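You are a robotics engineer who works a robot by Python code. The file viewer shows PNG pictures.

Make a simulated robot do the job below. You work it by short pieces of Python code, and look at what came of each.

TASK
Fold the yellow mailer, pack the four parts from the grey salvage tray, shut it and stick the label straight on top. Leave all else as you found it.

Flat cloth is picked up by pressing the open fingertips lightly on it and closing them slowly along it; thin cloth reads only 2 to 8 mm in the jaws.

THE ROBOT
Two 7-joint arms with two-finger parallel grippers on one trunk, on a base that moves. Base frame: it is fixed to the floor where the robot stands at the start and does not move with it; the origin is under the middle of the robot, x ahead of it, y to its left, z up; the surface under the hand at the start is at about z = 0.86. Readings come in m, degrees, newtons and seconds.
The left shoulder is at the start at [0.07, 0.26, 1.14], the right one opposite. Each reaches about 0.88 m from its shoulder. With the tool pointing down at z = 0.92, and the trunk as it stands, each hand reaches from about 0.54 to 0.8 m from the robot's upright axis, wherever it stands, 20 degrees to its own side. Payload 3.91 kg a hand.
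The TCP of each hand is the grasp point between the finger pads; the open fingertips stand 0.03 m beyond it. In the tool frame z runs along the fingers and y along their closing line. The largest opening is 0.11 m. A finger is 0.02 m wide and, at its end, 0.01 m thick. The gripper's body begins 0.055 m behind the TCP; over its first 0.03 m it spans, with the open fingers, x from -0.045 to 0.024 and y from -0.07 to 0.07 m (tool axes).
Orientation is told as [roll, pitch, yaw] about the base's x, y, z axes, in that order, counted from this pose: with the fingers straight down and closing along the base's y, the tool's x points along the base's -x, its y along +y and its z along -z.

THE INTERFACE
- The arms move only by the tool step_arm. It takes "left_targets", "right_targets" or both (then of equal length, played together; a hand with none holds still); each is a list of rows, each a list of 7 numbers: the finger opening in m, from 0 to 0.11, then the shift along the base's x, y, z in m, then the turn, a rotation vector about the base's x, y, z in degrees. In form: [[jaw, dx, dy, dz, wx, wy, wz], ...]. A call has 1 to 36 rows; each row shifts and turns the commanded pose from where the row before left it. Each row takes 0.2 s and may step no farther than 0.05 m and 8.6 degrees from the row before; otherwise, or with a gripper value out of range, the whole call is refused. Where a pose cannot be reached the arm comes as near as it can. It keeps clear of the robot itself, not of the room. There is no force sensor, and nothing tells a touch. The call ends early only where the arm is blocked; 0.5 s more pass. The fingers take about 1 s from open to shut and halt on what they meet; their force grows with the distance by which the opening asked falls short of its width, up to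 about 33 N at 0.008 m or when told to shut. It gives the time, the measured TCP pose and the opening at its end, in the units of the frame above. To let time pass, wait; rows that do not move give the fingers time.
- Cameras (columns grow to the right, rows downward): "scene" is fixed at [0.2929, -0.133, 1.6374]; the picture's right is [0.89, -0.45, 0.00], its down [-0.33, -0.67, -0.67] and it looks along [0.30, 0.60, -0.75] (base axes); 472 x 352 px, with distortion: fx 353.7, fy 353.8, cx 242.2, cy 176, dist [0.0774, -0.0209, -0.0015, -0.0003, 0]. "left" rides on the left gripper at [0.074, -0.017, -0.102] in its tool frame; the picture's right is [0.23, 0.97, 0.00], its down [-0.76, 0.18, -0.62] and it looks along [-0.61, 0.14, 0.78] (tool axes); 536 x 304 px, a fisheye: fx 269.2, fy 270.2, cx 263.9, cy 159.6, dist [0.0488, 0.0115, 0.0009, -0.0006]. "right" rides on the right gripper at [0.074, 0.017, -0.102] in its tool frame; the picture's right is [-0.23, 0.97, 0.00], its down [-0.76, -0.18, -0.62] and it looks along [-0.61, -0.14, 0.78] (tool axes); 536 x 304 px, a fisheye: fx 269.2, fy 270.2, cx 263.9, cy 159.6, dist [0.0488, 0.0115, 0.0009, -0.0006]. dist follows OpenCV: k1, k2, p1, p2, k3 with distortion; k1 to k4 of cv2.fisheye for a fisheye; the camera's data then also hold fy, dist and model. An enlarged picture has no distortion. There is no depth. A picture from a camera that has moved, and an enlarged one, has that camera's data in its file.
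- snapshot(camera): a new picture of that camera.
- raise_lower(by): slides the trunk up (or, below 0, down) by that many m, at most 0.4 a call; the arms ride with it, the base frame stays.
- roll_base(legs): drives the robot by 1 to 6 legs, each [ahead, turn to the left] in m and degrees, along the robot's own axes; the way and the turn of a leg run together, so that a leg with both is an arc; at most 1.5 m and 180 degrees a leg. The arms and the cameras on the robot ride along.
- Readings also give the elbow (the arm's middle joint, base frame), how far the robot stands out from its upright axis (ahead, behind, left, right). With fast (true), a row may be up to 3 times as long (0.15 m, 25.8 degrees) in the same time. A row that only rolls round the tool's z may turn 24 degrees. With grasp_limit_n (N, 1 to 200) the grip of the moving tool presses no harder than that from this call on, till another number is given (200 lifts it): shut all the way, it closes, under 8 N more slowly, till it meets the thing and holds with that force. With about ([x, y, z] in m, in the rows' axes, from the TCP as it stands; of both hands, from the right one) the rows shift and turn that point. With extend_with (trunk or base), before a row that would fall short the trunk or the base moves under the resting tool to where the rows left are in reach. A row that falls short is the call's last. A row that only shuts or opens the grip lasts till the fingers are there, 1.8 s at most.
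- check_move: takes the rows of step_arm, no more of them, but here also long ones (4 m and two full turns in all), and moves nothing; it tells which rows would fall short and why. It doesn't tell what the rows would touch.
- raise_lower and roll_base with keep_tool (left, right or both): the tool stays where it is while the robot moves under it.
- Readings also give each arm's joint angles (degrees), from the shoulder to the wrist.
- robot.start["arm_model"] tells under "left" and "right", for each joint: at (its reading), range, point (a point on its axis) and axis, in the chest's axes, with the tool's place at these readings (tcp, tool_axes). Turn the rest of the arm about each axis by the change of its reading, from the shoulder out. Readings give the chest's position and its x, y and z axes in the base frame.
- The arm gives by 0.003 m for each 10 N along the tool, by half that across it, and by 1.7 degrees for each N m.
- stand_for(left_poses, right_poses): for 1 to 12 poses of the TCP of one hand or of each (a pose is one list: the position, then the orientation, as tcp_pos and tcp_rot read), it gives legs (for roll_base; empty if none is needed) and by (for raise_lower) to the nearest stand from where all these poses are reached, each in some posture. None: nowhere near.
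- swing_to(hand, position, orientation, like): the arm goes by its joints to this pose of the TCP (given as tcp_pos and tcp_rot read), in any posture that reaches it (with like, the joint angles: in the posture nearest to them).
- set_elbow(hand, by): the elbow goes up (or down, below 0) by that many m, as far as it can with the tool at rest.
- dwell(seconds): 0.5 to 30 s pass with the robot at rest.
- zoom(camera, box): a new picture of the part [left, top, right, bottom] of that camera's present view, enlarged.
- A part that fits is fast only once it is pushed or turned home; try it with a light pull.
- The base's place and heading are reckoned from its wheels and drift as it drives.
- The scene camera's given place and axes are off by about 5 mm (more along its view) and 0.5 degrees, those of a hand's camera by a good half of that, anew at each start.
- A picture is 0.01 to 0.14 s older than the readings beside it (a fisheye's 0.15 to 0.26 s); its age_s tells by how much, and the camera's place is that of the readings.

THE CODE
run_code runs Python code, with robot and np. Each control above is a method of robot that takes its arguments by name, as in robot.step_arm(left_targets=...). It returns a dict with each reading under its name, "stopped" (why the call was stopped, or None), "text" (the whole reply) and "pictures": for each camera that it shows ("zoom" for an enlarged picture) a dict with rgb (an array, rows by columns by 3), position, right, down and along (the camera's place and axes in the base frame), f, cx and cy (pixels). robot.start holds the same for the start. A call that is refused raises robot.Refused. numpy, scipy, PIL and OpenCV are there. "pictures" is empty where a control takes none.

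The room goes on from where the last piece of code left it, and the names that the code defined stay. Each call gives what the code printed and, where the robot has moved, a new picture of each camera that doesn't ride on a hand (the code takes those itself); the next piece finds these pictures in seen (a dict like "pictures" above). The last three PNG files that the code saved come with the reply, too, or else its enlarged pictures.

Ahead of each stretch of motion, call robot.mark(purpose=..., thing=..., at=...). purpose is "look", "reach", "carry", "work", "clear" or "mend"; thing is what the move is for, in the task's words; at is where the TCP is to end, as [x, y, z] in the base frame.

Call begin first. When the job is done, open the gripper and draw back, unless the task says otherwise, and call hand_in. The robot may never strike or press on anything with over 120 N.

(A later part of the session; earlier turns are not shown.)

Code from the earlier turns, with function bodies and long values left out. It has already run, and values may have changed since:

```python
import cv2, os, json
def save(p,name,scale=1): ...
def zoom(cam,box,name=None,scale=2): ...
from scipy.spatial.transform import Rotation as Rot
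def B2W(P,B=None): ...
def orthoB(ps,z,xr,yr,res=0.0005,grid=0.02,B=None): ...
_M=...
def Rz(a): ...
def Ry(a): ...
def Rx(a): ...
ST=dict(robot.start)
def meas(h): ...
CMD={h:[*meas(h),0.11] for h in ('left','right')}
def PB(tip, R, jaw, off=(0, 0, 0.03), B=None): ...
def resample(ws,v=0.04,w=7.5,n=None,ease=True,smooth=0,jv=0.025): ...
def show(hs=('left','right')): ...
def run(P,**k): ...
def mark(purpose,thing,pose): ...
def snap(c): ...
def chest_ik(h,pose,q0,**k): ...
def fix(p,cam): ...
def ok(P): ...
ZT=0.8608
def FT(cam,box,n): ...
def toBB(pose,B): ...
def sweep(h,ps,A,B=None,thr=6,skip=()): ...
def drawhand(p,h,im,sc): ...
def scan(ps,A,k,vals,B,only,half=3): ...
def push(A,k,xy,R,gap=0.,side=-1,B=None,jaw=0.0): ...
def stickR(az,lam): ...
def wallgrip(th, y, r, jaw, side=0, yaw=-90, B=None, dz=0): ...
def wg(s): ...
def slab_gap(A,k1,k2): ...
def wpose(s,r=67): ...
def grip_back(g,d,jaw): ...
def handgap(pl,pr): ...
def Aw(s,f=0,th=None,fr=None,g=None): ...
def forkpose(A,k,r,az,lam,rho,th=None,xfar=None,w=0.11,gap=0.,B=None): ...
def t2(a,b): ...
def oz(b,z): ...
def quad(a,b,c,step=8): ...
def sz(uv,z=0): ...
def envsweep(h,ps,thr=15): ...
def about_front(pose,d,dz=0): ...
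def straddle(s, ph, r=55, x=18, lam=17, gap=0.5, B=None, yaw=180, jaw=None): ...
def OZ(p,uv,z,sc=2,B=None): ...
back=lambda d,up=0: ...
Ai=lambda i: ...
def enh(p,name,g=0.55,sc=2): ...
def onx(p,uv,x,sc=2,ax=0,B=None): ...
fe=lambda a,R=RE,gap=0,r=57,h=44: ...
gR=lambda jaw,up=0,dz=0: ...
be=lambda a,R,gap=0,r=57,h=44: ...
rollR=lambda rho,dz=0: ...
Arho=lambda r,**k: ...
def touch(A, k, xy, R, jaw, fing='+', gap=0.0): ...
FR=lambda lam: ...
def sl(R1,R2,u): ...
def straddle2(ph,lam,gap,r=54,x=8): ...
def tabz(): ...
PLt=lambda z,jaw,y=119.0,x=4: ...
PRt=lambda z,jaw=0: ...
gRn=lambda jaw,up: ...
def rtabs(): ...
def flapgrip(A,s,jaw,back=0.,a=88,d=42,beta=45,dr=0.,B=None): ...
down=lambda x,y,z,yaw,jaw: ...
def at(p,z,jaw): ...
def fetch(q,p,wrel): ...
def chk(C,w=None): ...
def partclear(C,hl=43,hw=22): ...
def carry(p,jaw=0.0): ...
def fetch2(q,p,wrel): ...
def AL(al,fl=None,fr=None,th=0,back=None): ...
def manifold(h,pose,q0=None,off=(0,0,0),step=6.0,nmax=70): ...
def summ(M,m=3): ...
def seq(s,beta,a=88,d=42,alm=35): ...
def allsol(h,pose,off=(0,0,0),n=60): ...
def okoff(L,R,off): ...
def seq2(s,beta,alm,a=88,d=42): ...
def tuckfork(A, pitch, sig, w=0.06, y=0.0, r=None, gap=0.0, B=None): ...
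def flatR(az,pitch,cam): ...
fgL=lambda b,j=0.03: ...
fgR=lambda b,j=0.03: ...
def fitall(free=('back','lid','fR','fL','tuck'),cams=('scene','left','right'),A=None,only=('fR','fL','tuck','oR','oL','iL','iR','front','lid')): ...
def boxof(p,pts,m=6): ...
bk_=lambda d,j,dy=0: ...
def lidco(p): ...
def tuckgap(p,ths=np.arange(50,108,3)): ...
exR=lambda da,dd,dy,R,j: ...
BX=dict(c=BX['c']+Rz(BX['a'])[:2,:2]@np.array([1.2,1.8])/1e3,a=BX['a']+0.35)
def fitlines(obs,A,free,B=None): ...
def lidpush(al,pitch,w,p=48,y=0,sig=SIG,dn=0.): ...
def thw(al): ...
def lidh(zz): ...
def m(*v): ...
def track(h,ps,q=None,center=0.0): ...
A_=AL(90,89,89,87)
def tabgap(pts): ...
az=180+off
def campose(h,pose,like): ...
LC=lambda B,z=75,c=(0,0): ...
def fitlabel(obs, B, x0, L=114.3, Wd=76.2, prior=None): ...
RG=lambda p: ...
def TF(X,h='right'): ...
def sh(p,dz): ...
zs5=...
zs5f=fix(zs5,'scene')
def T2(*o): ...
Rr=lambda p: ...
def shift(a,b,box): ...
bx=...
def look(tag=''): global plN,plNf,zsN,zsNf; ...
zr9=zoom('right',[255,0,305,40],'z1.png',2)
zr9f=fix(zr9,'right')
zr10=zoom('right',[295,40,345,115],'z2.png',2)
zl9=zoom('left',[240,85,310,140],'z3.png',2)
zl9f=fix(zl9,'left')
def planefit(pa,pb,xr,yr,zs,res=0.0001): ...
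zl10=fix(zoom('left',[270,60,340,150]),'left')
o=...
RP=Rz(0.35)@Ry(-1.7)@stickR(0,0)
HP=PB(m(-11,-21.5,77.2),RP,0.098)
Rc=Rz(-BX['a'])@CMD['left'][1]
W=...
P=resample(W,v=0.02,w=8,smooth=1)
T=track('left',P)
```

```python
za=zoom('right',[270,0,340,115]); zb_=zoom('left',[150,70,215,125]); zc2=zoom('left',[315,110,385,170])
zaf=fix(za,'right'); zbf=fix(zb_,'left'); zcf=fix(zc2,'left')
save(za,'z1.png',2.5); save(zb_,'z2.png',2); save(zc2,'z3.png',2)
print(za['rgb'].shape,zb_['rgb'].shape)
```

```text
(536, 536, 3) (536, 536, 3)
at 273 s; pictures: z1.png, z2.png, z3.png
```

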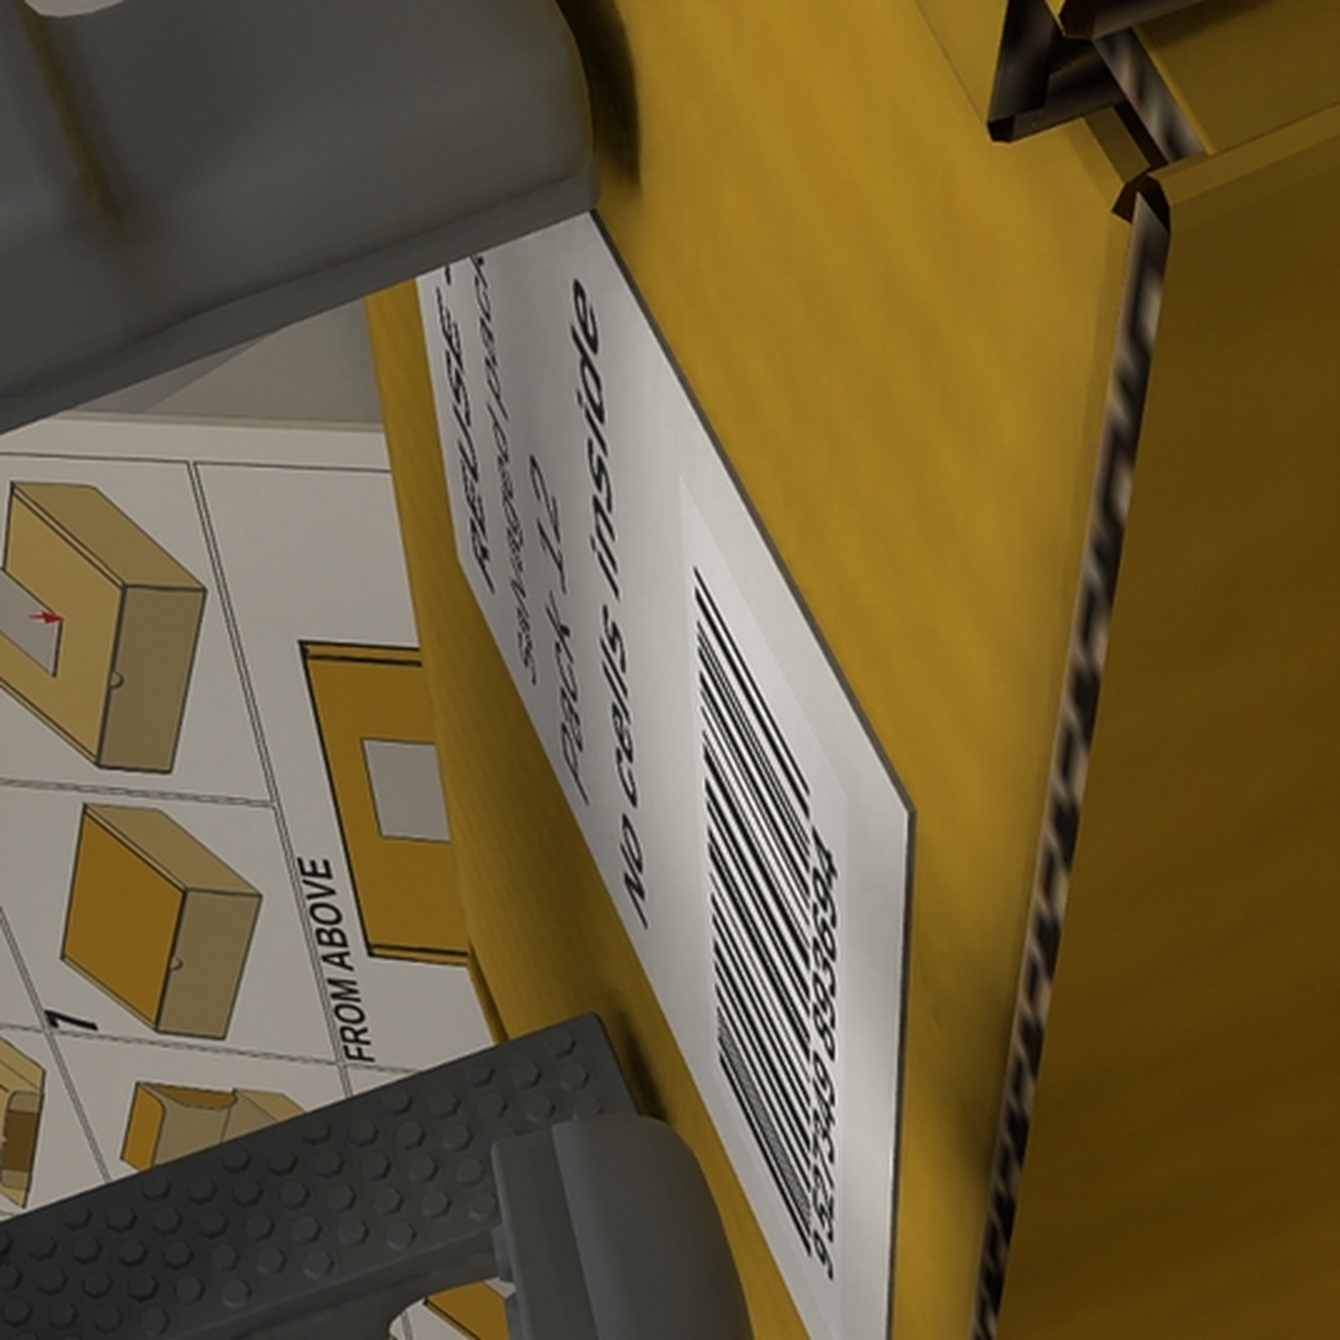

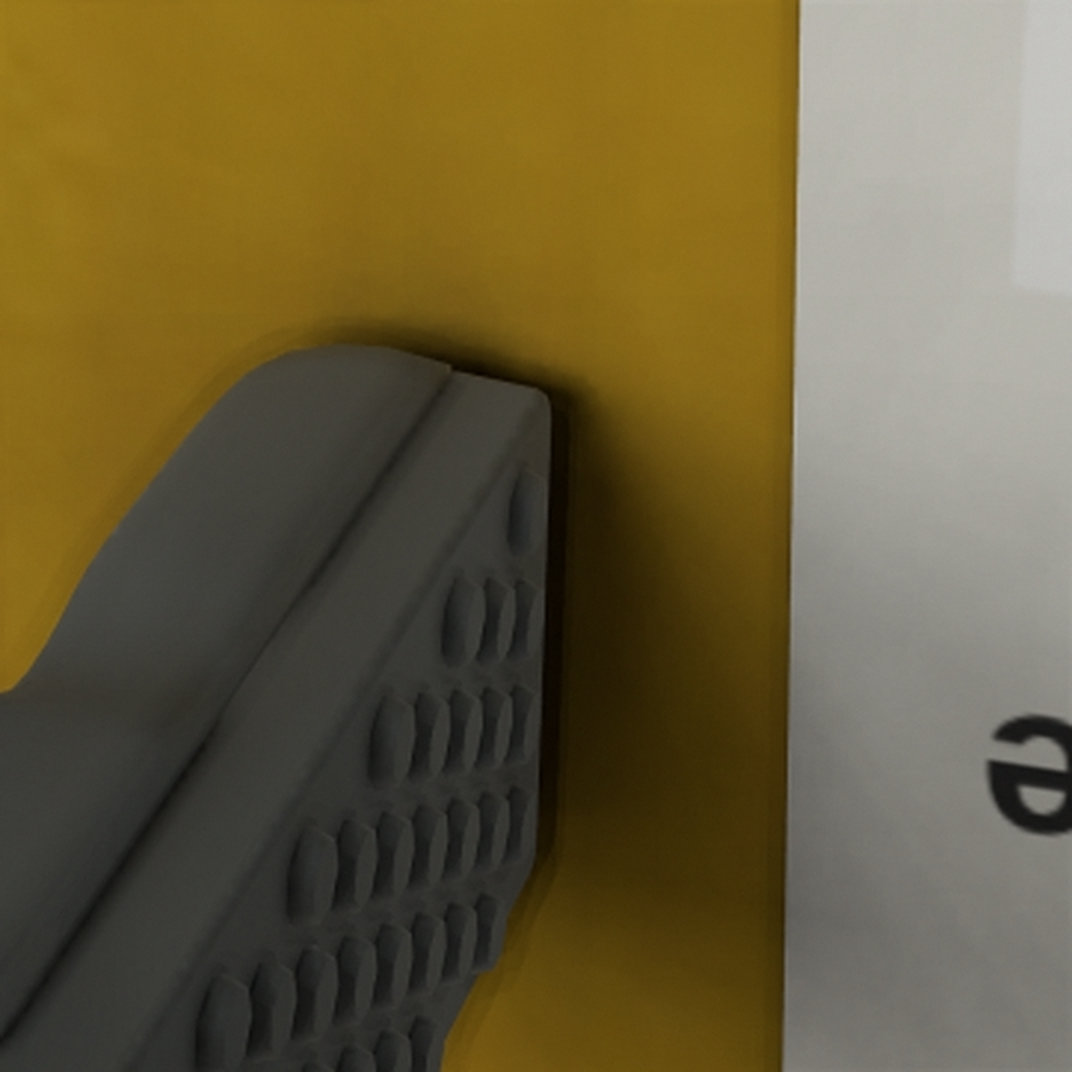

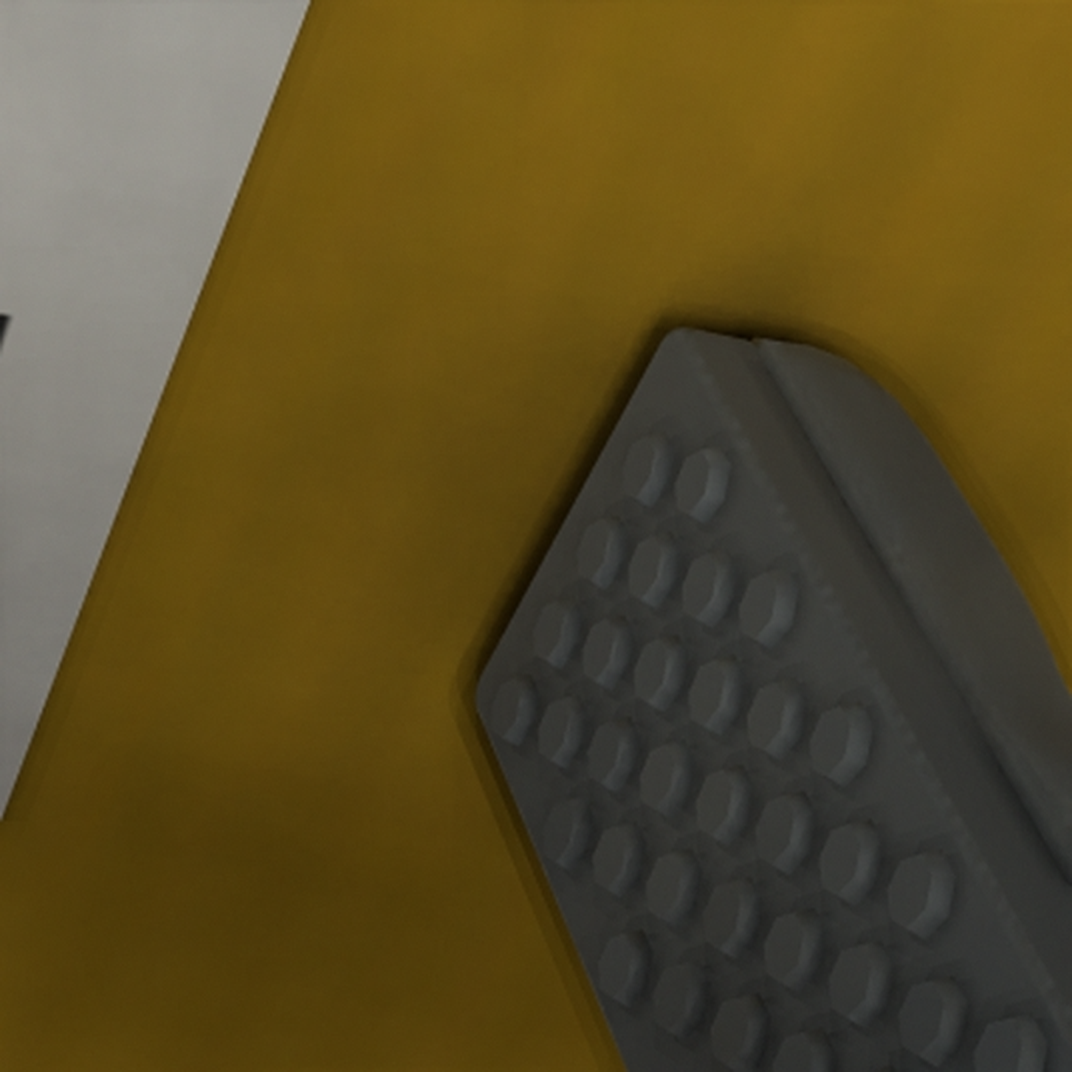

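```python
pR=T2((zbf,2,(548,392)),(zaf,2.5,(598,207))); pL=T2((zcf,2,(475,697)),(zaf,2.5,(597,1013)))
print('right pad near corner',pR,'left pad far corner',pL)
c1=T2((plNf,2,(409,4)),(zaf,2.5,(908,810))); c2=T2((plNf,2,(604,388)),(zaf,2.5,(458,555))); c3=T2((zcf,2,(10,316)),(zaf,2.5,(645,928))); c4=T2((zbf,2,(1035,716)),(zaf,2.5,(590,290)))
print('nr',c1,'fl',c2,'N',c3,'e',c4)
obs=[(plNf,2,'nr',(409,4)),(plNf,2,'nl',(716,65)),(plNf,2,'fl',(604,388)),(plNf,2,'fr',(389,359)),(zaf,2.5,'nr',(908,810)),(zaf,2.5,'fl',(458,555))]
xq=fitlabel(obs,BX,[-11,-27,77,0,-1.4,3.5]); xq0=fitlabel(obs[:4],BX,[-11,-27,77,0,-1.4,3.5])
nrm=Rot.from_euler('xyz',xq[3:],degrees=True).apply([0,0,1])
for nme,p_ in(('R',pR[0]),('L',pL[0]),('N',c3[0]),('e',c4[0])): print(nme,'above label plane',round(float((p_-xq[:3])@nrm),2))
print('tool',TF(B2W(pR[0]/1e3)+[0,0,ZT],'left'),TF(B2W(pL[0]/1e3)+[0,0,ZT],'left')); print(toBB(list(meas('left'))+[0],BX)[1].round(4)); print(RP.round(4))
for nme,p_,uv in(('R near',zbf,(548,392)),('R far',zbf,(536,865)),('L near',zcf,(672,329)),('L far',zcf,(475,697))): print(nme,OZ(p_,uv,79.3,2))
```

```text
right pad near corner (array([-20.8, -73.6,  78.3]), [0.0002, 0.0002]) left pad far corner (array([-1.8, 30.5, 78.7]), [0.0001, 0.0001])
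nr (array([-66.1, -68.1,  74.6]), [0.0004, 0.0004]) fl (array([43.9, 14.7, 77.9]), [0.0005, 0.0005]) N (array([-14. ,   4.1,  76.4]), [0.0003, 0.0003]) e (array([ -9.2, -56.3,  75.5]), [0.0013, 0.0013])
label [-11.3 -26.8  76.3   0.5  -1.4   3.2] [0.37 0.05 0.54 0.14 0.36 0.44]
label [-11.4 -26.7  76.1   0.4  -1.6   3.2] [0.06 0.24 0.33 0.24]
R above label plane 2.73
L above label plane 1.58
N above label plane -0.16
e above label plane -0.52
tool [  9.6 -51.7  29.5] [-10.1  52.3  29.8]
[[-0.9996 -0.0059  0.0282]
 [-0.0059  1.      0.0012]
 [-0.0282  0.0011 -0.9996]]
[[-0.9995 -0.0061  0.0297]
 [-0.0061  1.      0.0002]
 [-0.0297  0.     -0.9996]]
R near [-21.5 -73.2  79.3]
R far [ -1.7 -73.1  79.3]
L near [-21.7  29.7  79.3]
L far [-2.1 30.2 79.3]
at 273 s; pictures: none, as the robot has not moved
```

```python
zs_h=zsN
RP2=Rx(0.55)@RP
D1=PB(m(-11,-21.5,74.6),RP2,0.094); D2=PB(m(-11,-21.5,73.2),RP2,0.090)
P=[D1,D2]+[[D2[0],D2[1],j] for j in(0.085,0.081,0.077,0.073)]
if ok({'left':P}):
    mark('mend','label',D2)
    run({'left':P},grasp_limit_n=6); look()
    for k,b in bx.items(): print(k,shift(zs_h,zsN,b),end=' ')
    za=zoom('right',[270,0,340,115],'z2.png',2)
```

```text
l tipB [-11.7 -26.5  76.6] zB [ 0.03 -0.   -1.  ] err [-0.7 -4.7  3.4] 0.7 jaw 0.0769 q [119, -11, -142, 84, -34, 32, -172] el [-0.17  0.13  1.36]
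wallFL [-4.7 -6.5] lidFL [-4.4 -6.1] wallBR [-7.2 -5.8] lidFR [-7.9 -8.1] wallFR [-7.8 -7.8] footFL [-4.2 -5.5]
at 276 s; pictures: scene, l.png, z1.png, z2.png
```

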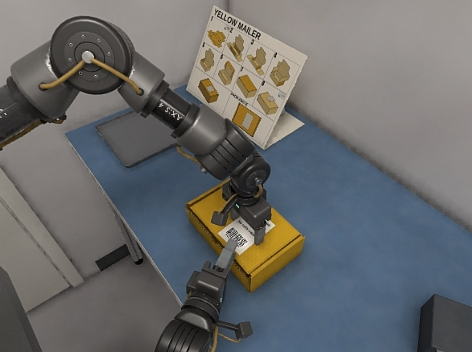

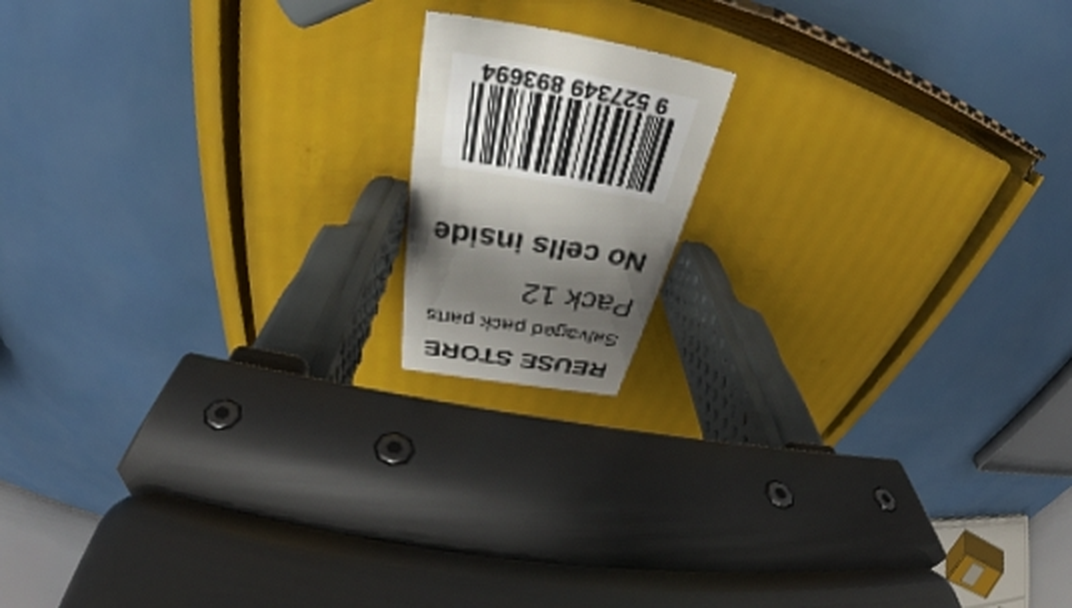

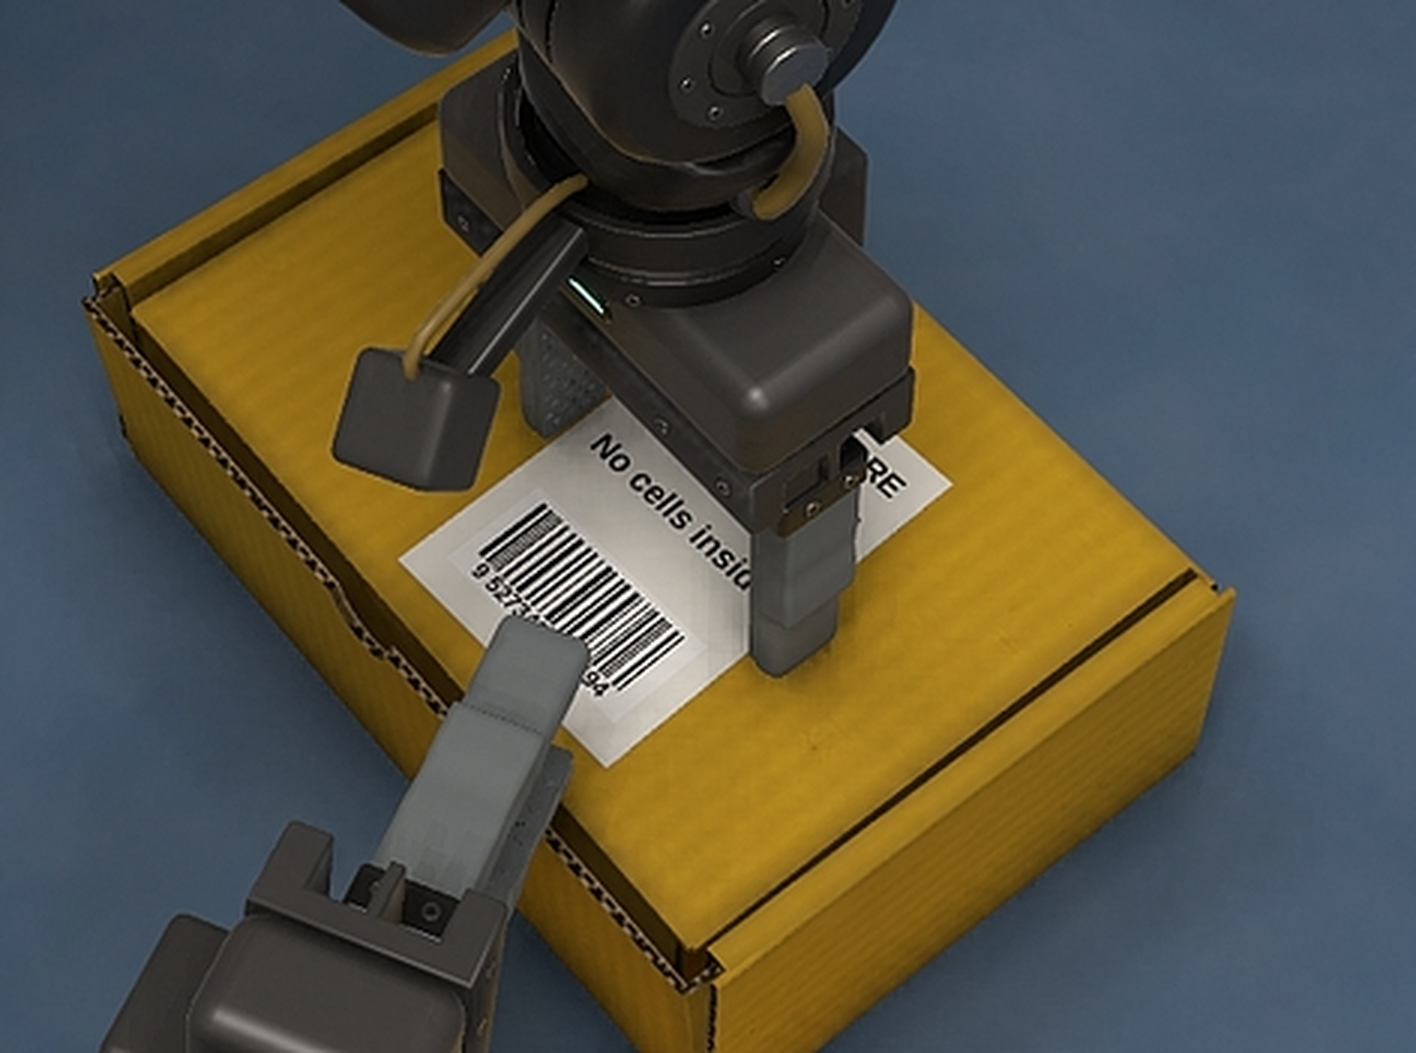

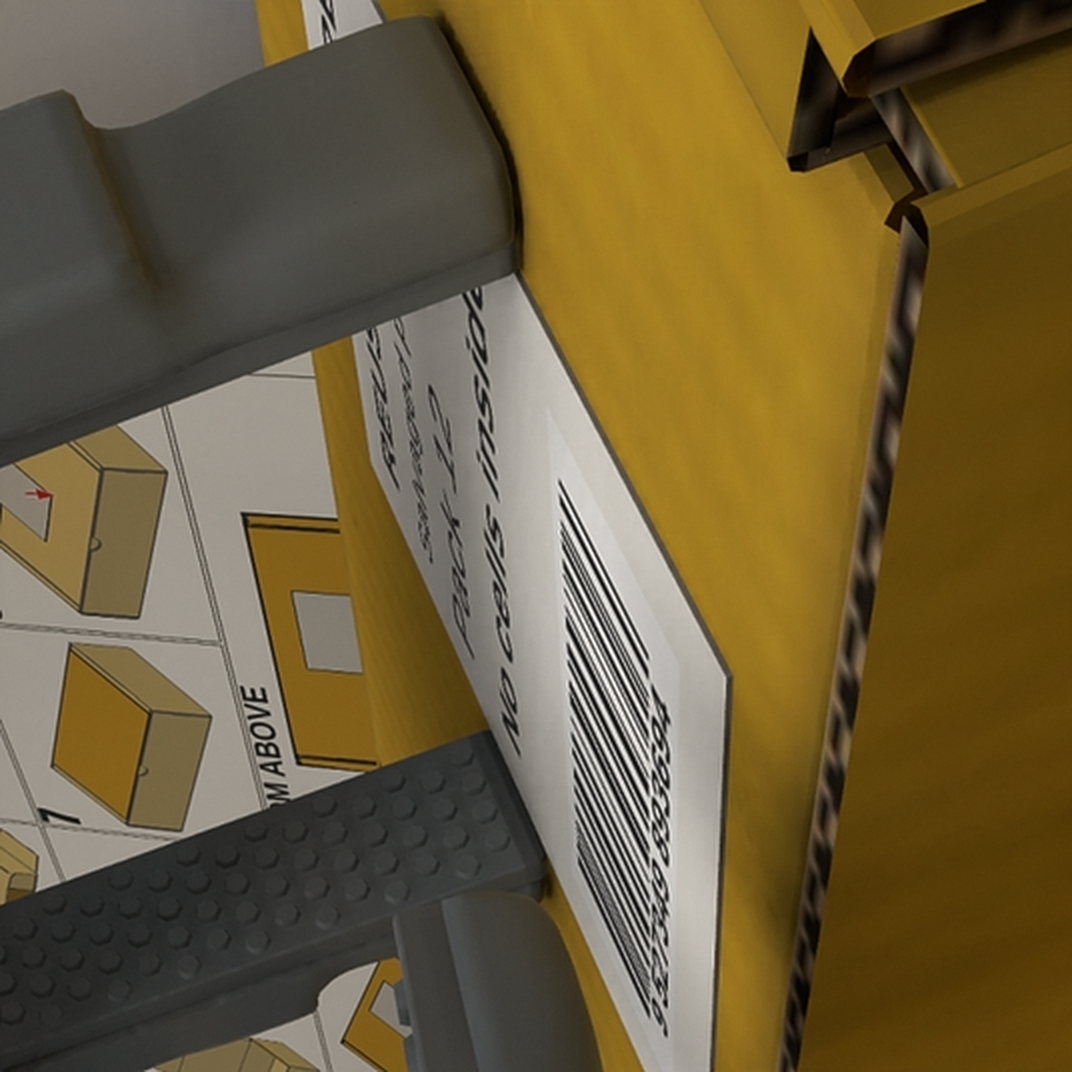

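```python
zb_=zoom('left',[175,75,230,130],'z2.png',2); zc2=zoom('left',[308,108,363,163],'z3.png',2)
zbf=fix(zb_,'left'); zcf=fix(zc2,'left')
obs=[(plNf,2,'nr',(426,11)),(plNf,2,'nl',(736,73)),(plNf,2,'fl',(616,395)),(plNf,2,'fr',(402,368))]
xq1=fitlabel(obs,BX,[-11,-27,77,0,-1.4,3.5])
tl=FT('left',[100,0,420,220],(3,2))
o2=orthoB(tl,ZT+xq1[2]/1e3,(-0.09,0.06),(-0.09,0.04),0.000125,0.02); save(o2,'o2.png'); show(('left',))
```

```text
label [-11.5 -25.4  77.   -0.1  -1.6   3.3] [0.07 0.1  0.08 0.03]
l tipB [-11.9 -25.3  76.4] zB [ 0.03  0.   -1.  ] err [-0.9 -3.6  3.2] 0.5 jaw 0.0769 q [119, -11, -142, 84, -34, 32, -172] el [-0.17  0.13  1.36]
at 276 s; pictures: z2.png, z3.png, o2.png
```

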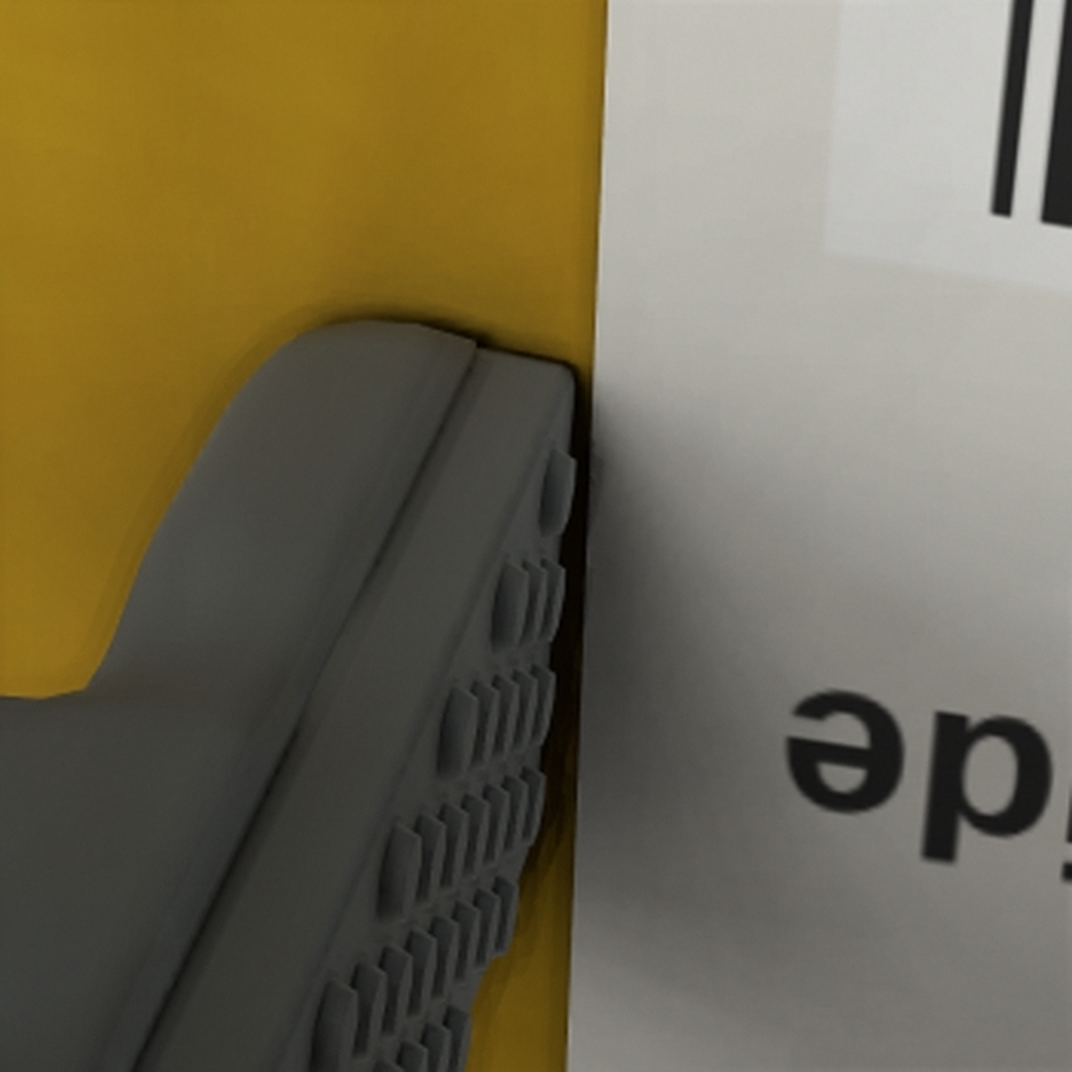

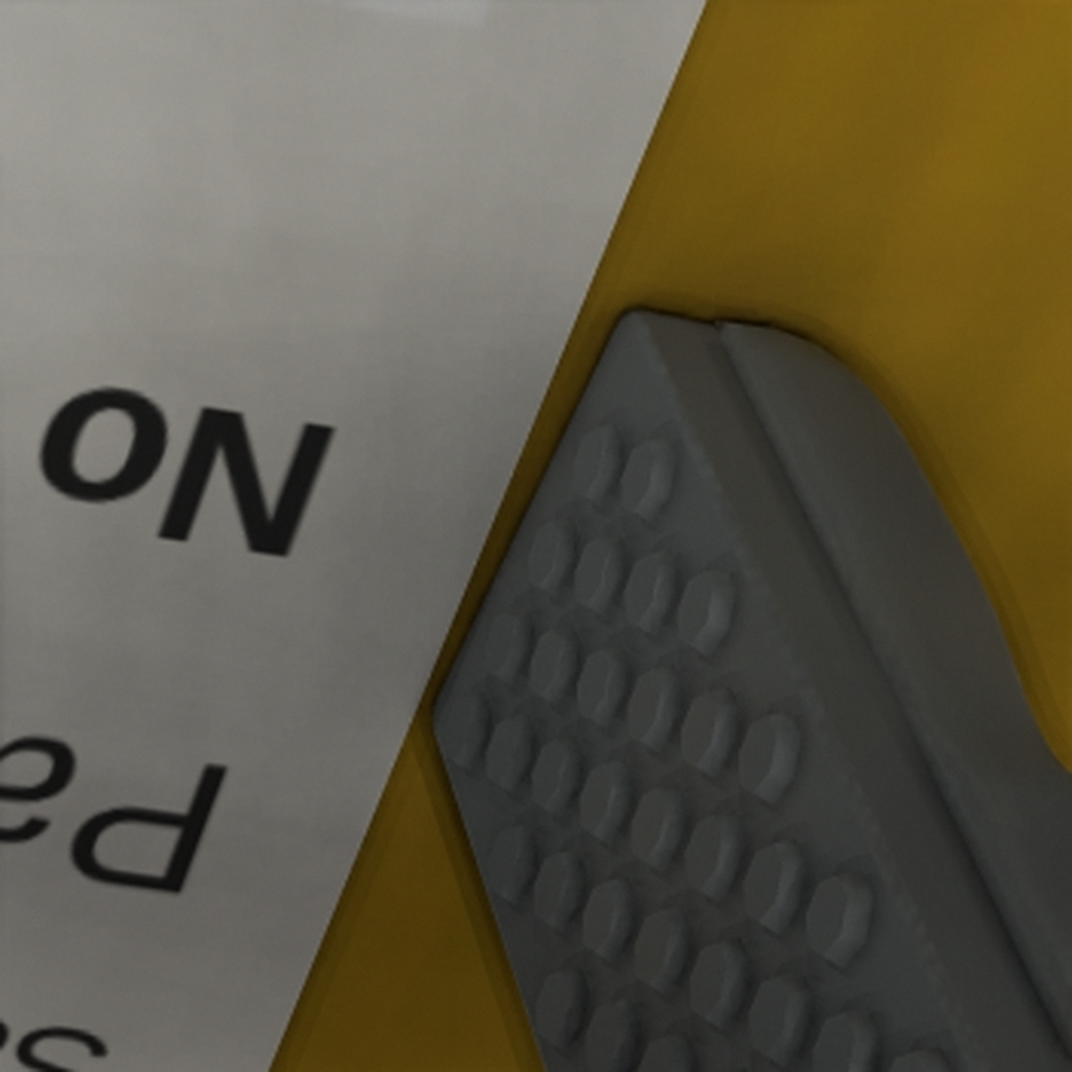

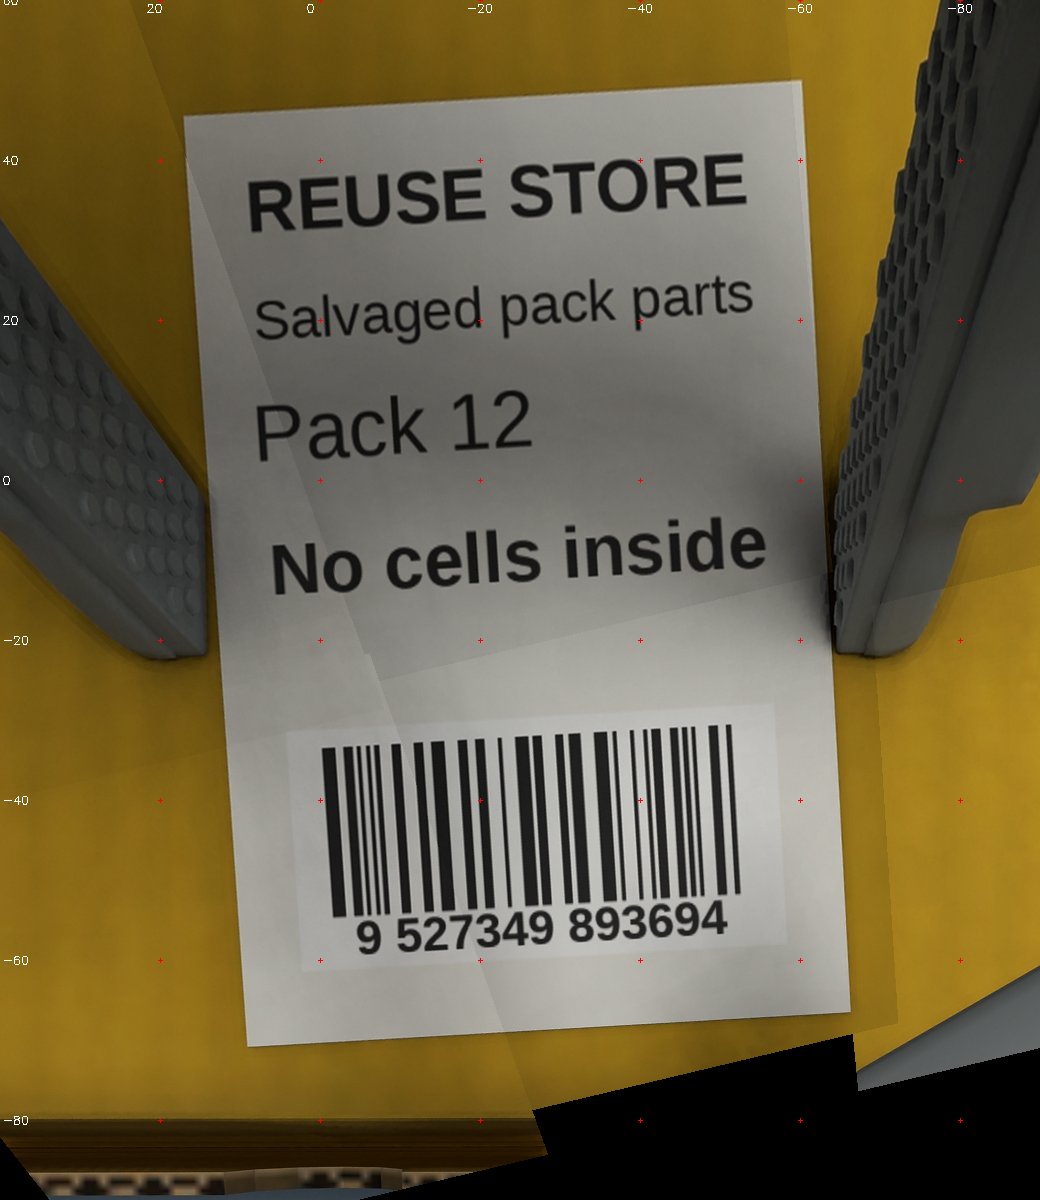

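```python
ptsA={'wallFL':((100,283),80),'wallBR':((1243,596),80),'wallFR':((726,992),80),'lidFR':((700,955),75)}
def boxmove(za_,zb_):
    A=[];B=[]
    for k,(uv,z) in ptsA.items():
        s0=shift(zs5,za_,bx[k]); s1=shift(zs5,zb_,bx[k]); A.append(OZ(zs5f,np.array(uv)+s0,z,3)[:2]); B.append(OZ(zs5f,np.array(uv)+s1,z,3)[:2])
    A=np.array(A);B=np.array(B); a=A-A.mean(0); b=B-B.mean(0); th=np.arctan2((a[:,0]*b[:,1]-a[:,1]*b[:,0]).sum(),(a*b).sum())
    R2=np.array([[np.cos(th),-np.sin(th)],[np.sin(th),np.cos(th)]]); return (B.mean(0)-R2@A.mean(0)).round(1),round(np.degrees(th),2)
tb_,th_=boxmove(zs5,zsN); print(tb_,th_)
zs_p=zsN
yaw_t=0.35+th_; dth=yaw_t-3.25
E=PB(m(-0.5+tb_[0]+0.6,-21.5+tb_[1],74.65),Rz(dth)@RP2,0.073)
S=CMD['left']
P=[PB(m(-10.5,-21.5,74.2),RP2,0.073)]
t_s=np.array([-10.5,-21.5,74.4]); t_e=toBB(E,BX)[0]*1e3
P+=[PB(m(*(t_s+(t_e-t_s)*s)),Rz(dth*s)@RP2,0.073) for s in(0.2,0.5,0.8,1.0)]
print(dth,t_e)
if ok({'left':P}):
    mark('mend','label',E)
    run({'left':P}); look(); print('box',boxmove(zs5,zsN))
```

```text
[-0.3  2.2] -0.19
-3.09 [ -0.2  -19.3   74.65]
left hand would fall short: row 5 (row 5: joint 3, 7 at its end (1 is at the shoulder); short by 0.004 m and 1.0 degrees; another posture of the arm reaches the last pose; with extend_with the robot looks for a place from which the rows are in reach)
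at 276 s; pictures: scene
```

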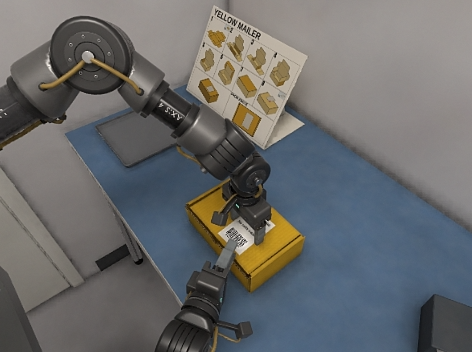

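```python
q0=np.array(ST['left_joint angles'],float); print(q0,_M['left']['rg'].tolist())
def feas(pose,dzz=0):
    q,e,pts=chest_ik('left',sh(pose,-dzz),q0,it=150); return q.round(1).tolist(),round(float(e)*1e3,1)
for dx in(0,5,10.8):
    for a_ in(0,-1.5,-3.1):
        print(dx,a_,feas(PB(m(-11+dx,-19.3,74.6),Rz(a_)@RP2,0.073)))
for dzz in(-0.08,-0.04,0.04,0.08): print(dzz,feas(E,dzz))
for pit in(-6,-3,3,6): print('pitch',pit,feas(PB(m(*t_e),Rz(dth)@Ry(pit)@RP2,0.073)))
```

```text
[ 118.9  -11.3 -141.7   83.9  -34.4   31.7 -172.1] [[-66.0, 170.0], [-23.0, 147.0], [-147.0, 147.0], [2.0, 144.0], [-84.0, 84.0], [-115.0, 115.0], [-172.0, 172.0]]
0 0 ([119.0, -11.4, -143.1, 84.2, -33.3, 31.7, -172.0], 0.0)
0 -1.5 ([119.8, -12.2, -145.1, 84.6, -30.5, 32.2, -172.0], 0.0)
0 -3.1 ([120.6, -13.1, -147.0, 85.0, -27.6, 32.6, -172.0], 0.4)
5 0 ([118.9, -11.9, -144.3, 83.1, -32.2, 32.7, -172.0], 0.0)
5 -1.5 ([119.7, -12.8, -146.2, 83.4, -29.4, 33.1, -172.0], 0.0)
5 -3.1 ([120.3, -13.2, -147.0, 84.2, -27.8, 32.8, -172.0], 3.3)
10.8 0 ([118.8, -12.5, -145.5, 81.7, -31.0, 33.8, -172.0], 0.0)
10.8 -1.5 ([119.5, -13.2, -147.0, 82.2, -28.7, 34.0, -172.0], 1.1)
10.8 -3.1 ([120.0, -13.3, -147.0, 83.3, -28.1, 33.1, -172.0], 6.6)
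-0.08 ([129.0, -12.7, -147.0, 83.2, -26.2, 42.4, -172.0], 1.7)
-0.04 ([124.6, -13.0, -147.0, 83.5, -27.1, 37.7, -172.0], 3.3)
0.04 ([115.2, -13.6, -147.0, 82.5, -29.2, 28.8, -172.0], 11.4)
0.08 ([110.2, -13.9, -147.0, 81.1, -30.5, 24.7, -172.0], 17.8)
pitch -6 ([120.8, -12.2, -145.0, 87.8, -30.2, 24.4, -172.0], 0.0)
pitch -3 ([120.6, -13.1, -147.0, 85.2, -28.0, 29.4, -172.0], 0.7)
pitch 3 ([119.3, -13.3, -147.0, 81.3, -28.1, 36.8, -172.0], 12.6)
pitch 6 ([118.6, -13.4, -147.0, 79.5, -28.2, 40.3, -172.0], 18.6)
at 276 s; pictures: none, as the robot has not moved
```

```python
P=[PB(m(-10.5,-21.5,74.2),RP2,0.073)]
P+=[PB(m(*(t_s+(t_e-t_s)*s)),Rz(-1.2*s)@RP2,0.073) for s in(0.2,0.5,0.8,1.0)]
if ok({'left':P}):
    mark('mend','label',P[-1])
    run({'left':P}); look(); print('box',boxmove(zs5,zsN))
```

```text
l tipB [ -0.5 -22.3  77.8] zB [ 0.02  0.01 -1.  ] err [ 0.1 -2.9  3.2] 0.7 jaw 0.073 q [119, -13, -146, 81, -30, 35, -173] el [-0.18  0.12  1.36]
box (array([1.7, 3. ]), np.float64(-0.79))
at 278 s; pictures: scene, l.png, z1.png
```

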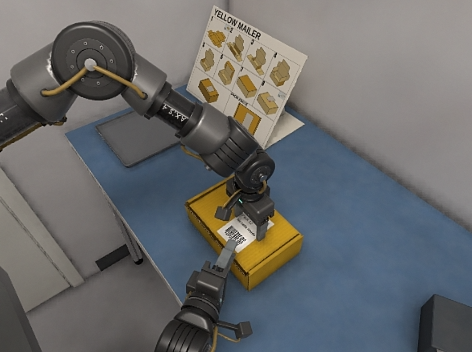

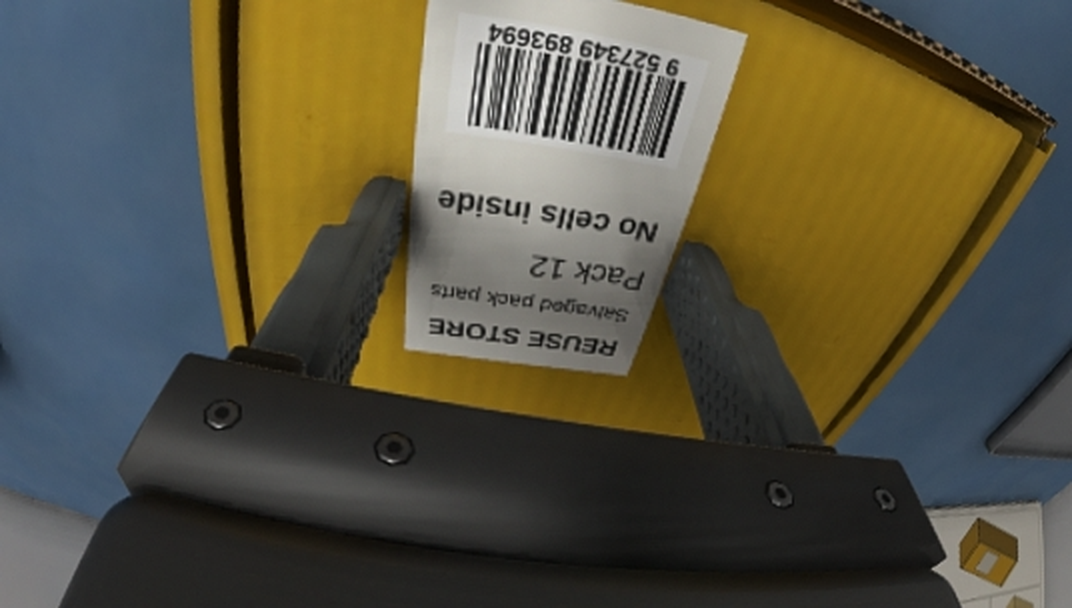

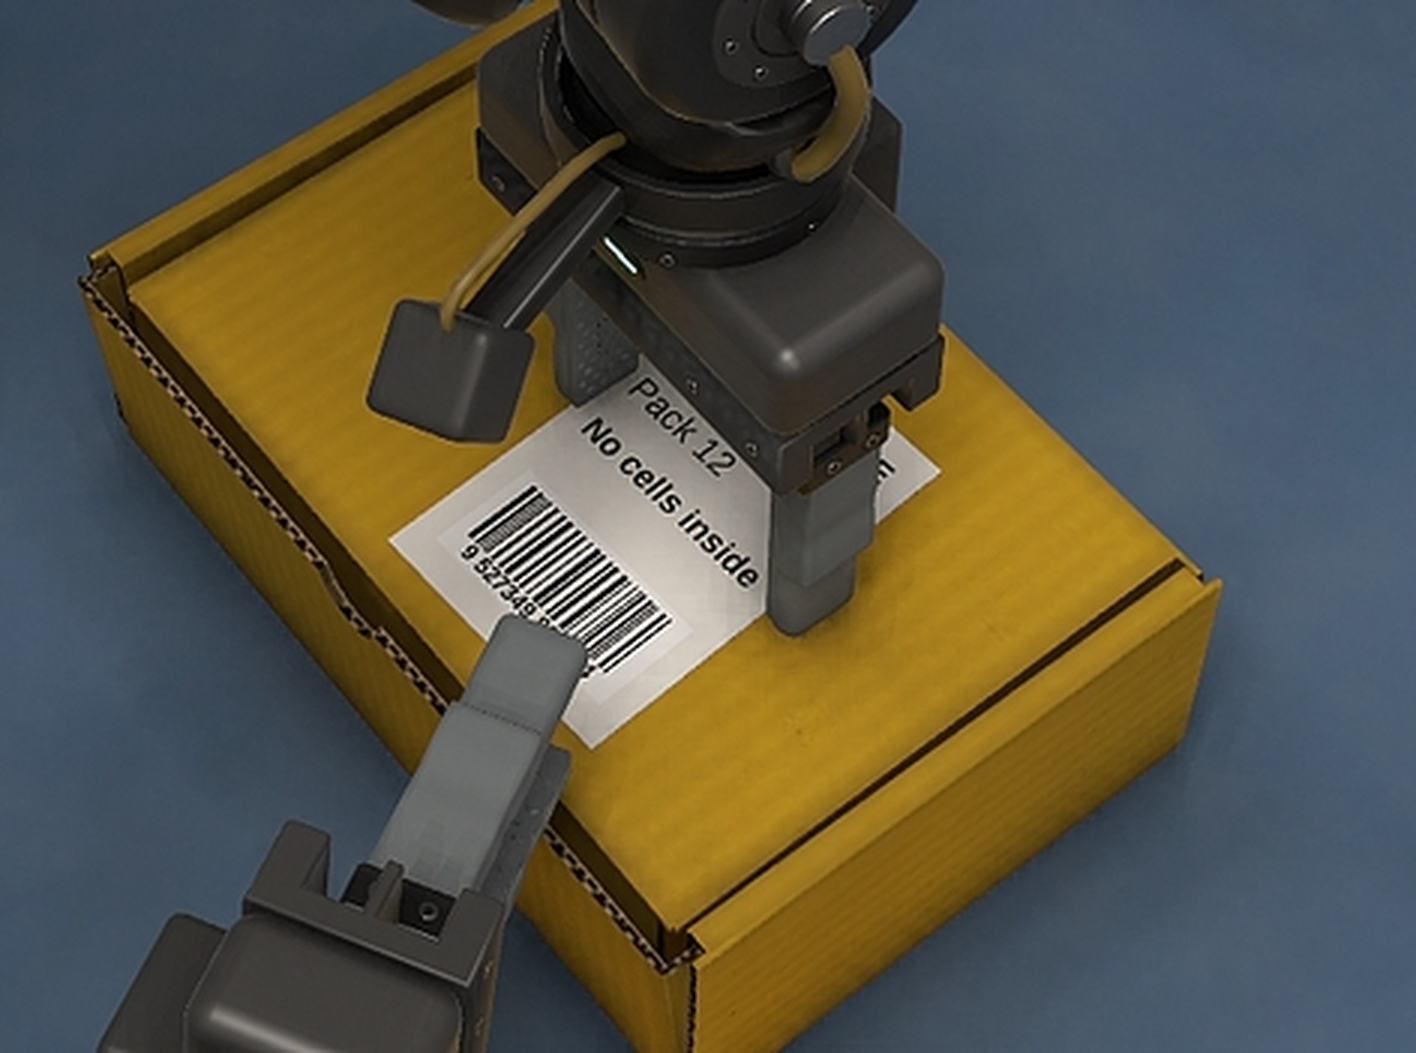

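```python
def onlid(p,uv,sc,z0=76.9):
    z=z0
    for _ in range(3): X=OZ(p,uv,z,sc); z=z0+0.025*(X[0]+11)
    return X
nl,nr,fr=[onlid(zsNf,uv,3) for uv in((387,539),(591,750),(941,469))]
lfl,lfr=[OZ(zsNf,uv,74.6,3) for uv in((129,299),(669,929))]
wfr,wbr=[OZ(zsNf,uv,80,3) for uv in((696,967),(1222,581))]
an=lambda a,b: np.degrees(np.arctan2(b[1]-a[1],b[0]-a[0]))
print(nl,nr,fr,'label',an(nr,fr).round(2),(an(nr,nl)-90).round(2),'box',an(wfr,wbr).round(2),(an(lfr,lfl)-90).round(2))
lc=(nl+fr)/2; la=(an(nr,fr)+an(nr,nl)-90)/2; print(lc,la)
ul=np.array([np.cos(np.radians(la)),np.sin(np.radians(la)),0])
Pd=[]; info=[]
for i,(s,dep,yw) in enumerate(((45,4.0,22),(23,4.3,18),(0,4.6,14),(-23,5.0,11),(-45,5.3,8))):
    c=lc+ul*s; zc=76.5+0.025*s-2.3   # commanded height at first touch
    Rw=Ry(-1.7)@Rx(0.3)@stickR(yw,0)
    if i==0:
        t_,R_=toBB(CMD['left'],BX); t_=t_*1e3
        Pd+=[PB(m(t_[0]+4,t_[1],t_[2]+5),sl(R_,Rw,0.3),0.065),PB(m(t_[0]+20,c[1],zc+6),sl(R_,Rw,0.65),0.048)]
    Pd+=[PB(m(c[0],c[1],zc+3.5),Rw,0.036),PB(m(c[0],c[1],zc-dep),Rw,0.036),PB(m(c[0],c[1],zc-dep),Rw,0.036),PB(m(c[0],c[1],zc+3.5),Rw,0.036)]
RF=PB(m(-95,-215,175),flatR(az+18,10,1),0.09)
PRf=resample([CMD['right'],PB(m(-92,-120,145),flatR(az+6,8,1),0.055),RF],n=7,smooth=1); PRf+=[PRf[-1]]*(len(Pd)-7)
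T=track('right',PRf[:7]); print(len(Pd),np.array([tabgap(t[2]) for t in T]).min(0),T[-1][0].round(),min(handgap(a_,b_)[0] for a_,b_ in zip(Pd,PRf)))
sweep('right',PRf[:7],A_,thr=12); envsweep('right',PRf[:7],30)
T=track('left',Pd); print(max(t[1] for t in T),[t[0].round().astype(int).tolist() for t in T[3::4]])
print(ok({'left':Pd,'right':PRf}))
```

```text
[-69.3  15.5  75.4] [-66.  -60.8  75.5] [ 48.7 -54.6  78.4] label 3.09 2.48 box -0.6 -0.36
[-10.3  -19.55  76.9 ] 2.7852879408591633
22 [88 78 89 84] [ 46.  71. -73. 140.   6. -22. -26.] 48
3.9737302634981273e-07 [[114, -13, -145, 71, -36, 38, -158], [116, -12, -144, 78, -35, 34, -158], [118, -11, -142, 84, -34, 31, -159], [119, -10, -141, 89, -34, 28, -159], [121, -10, -140, 95, -33, 25, -159]]
True
at 278 s; pictures: scene
```

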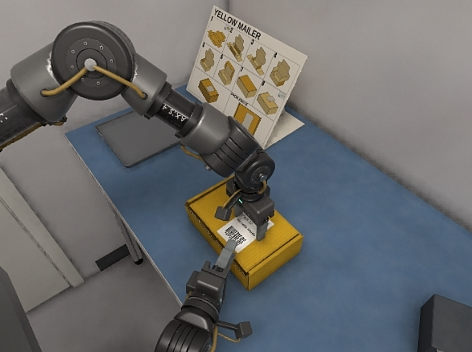

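```python
zs_q=zsN
mark('work','label',Pd[-2])
run({'left':Pd[:-1],'right':PRf[:-1]},grasp_limit_n=200); look()
prN=snap('right'); save(prN,'r.png',2)
```

```text
l tipB [-55.6 -21.   75.3] zB [ 0.03  0.   -1.  ] err [-0.3  0.8  7.5] 0.3 jaw 0.0361 q [119, -7, -134, 94, -41, 24, -162] el [-0.17  0.15  1.37]
r tipB [ -95.1 -217.3  177.7] zB [ 0.66  0.73 -0.17] err [-0.1 -2.3  2.7] 0.3 jaw 0.09 q [45, 72, -72, 140, 5, -21, -26] el [-0.37 -0.66  1.11]
at 283 s; pictures: scene, l.png, z1.png, r.png
```

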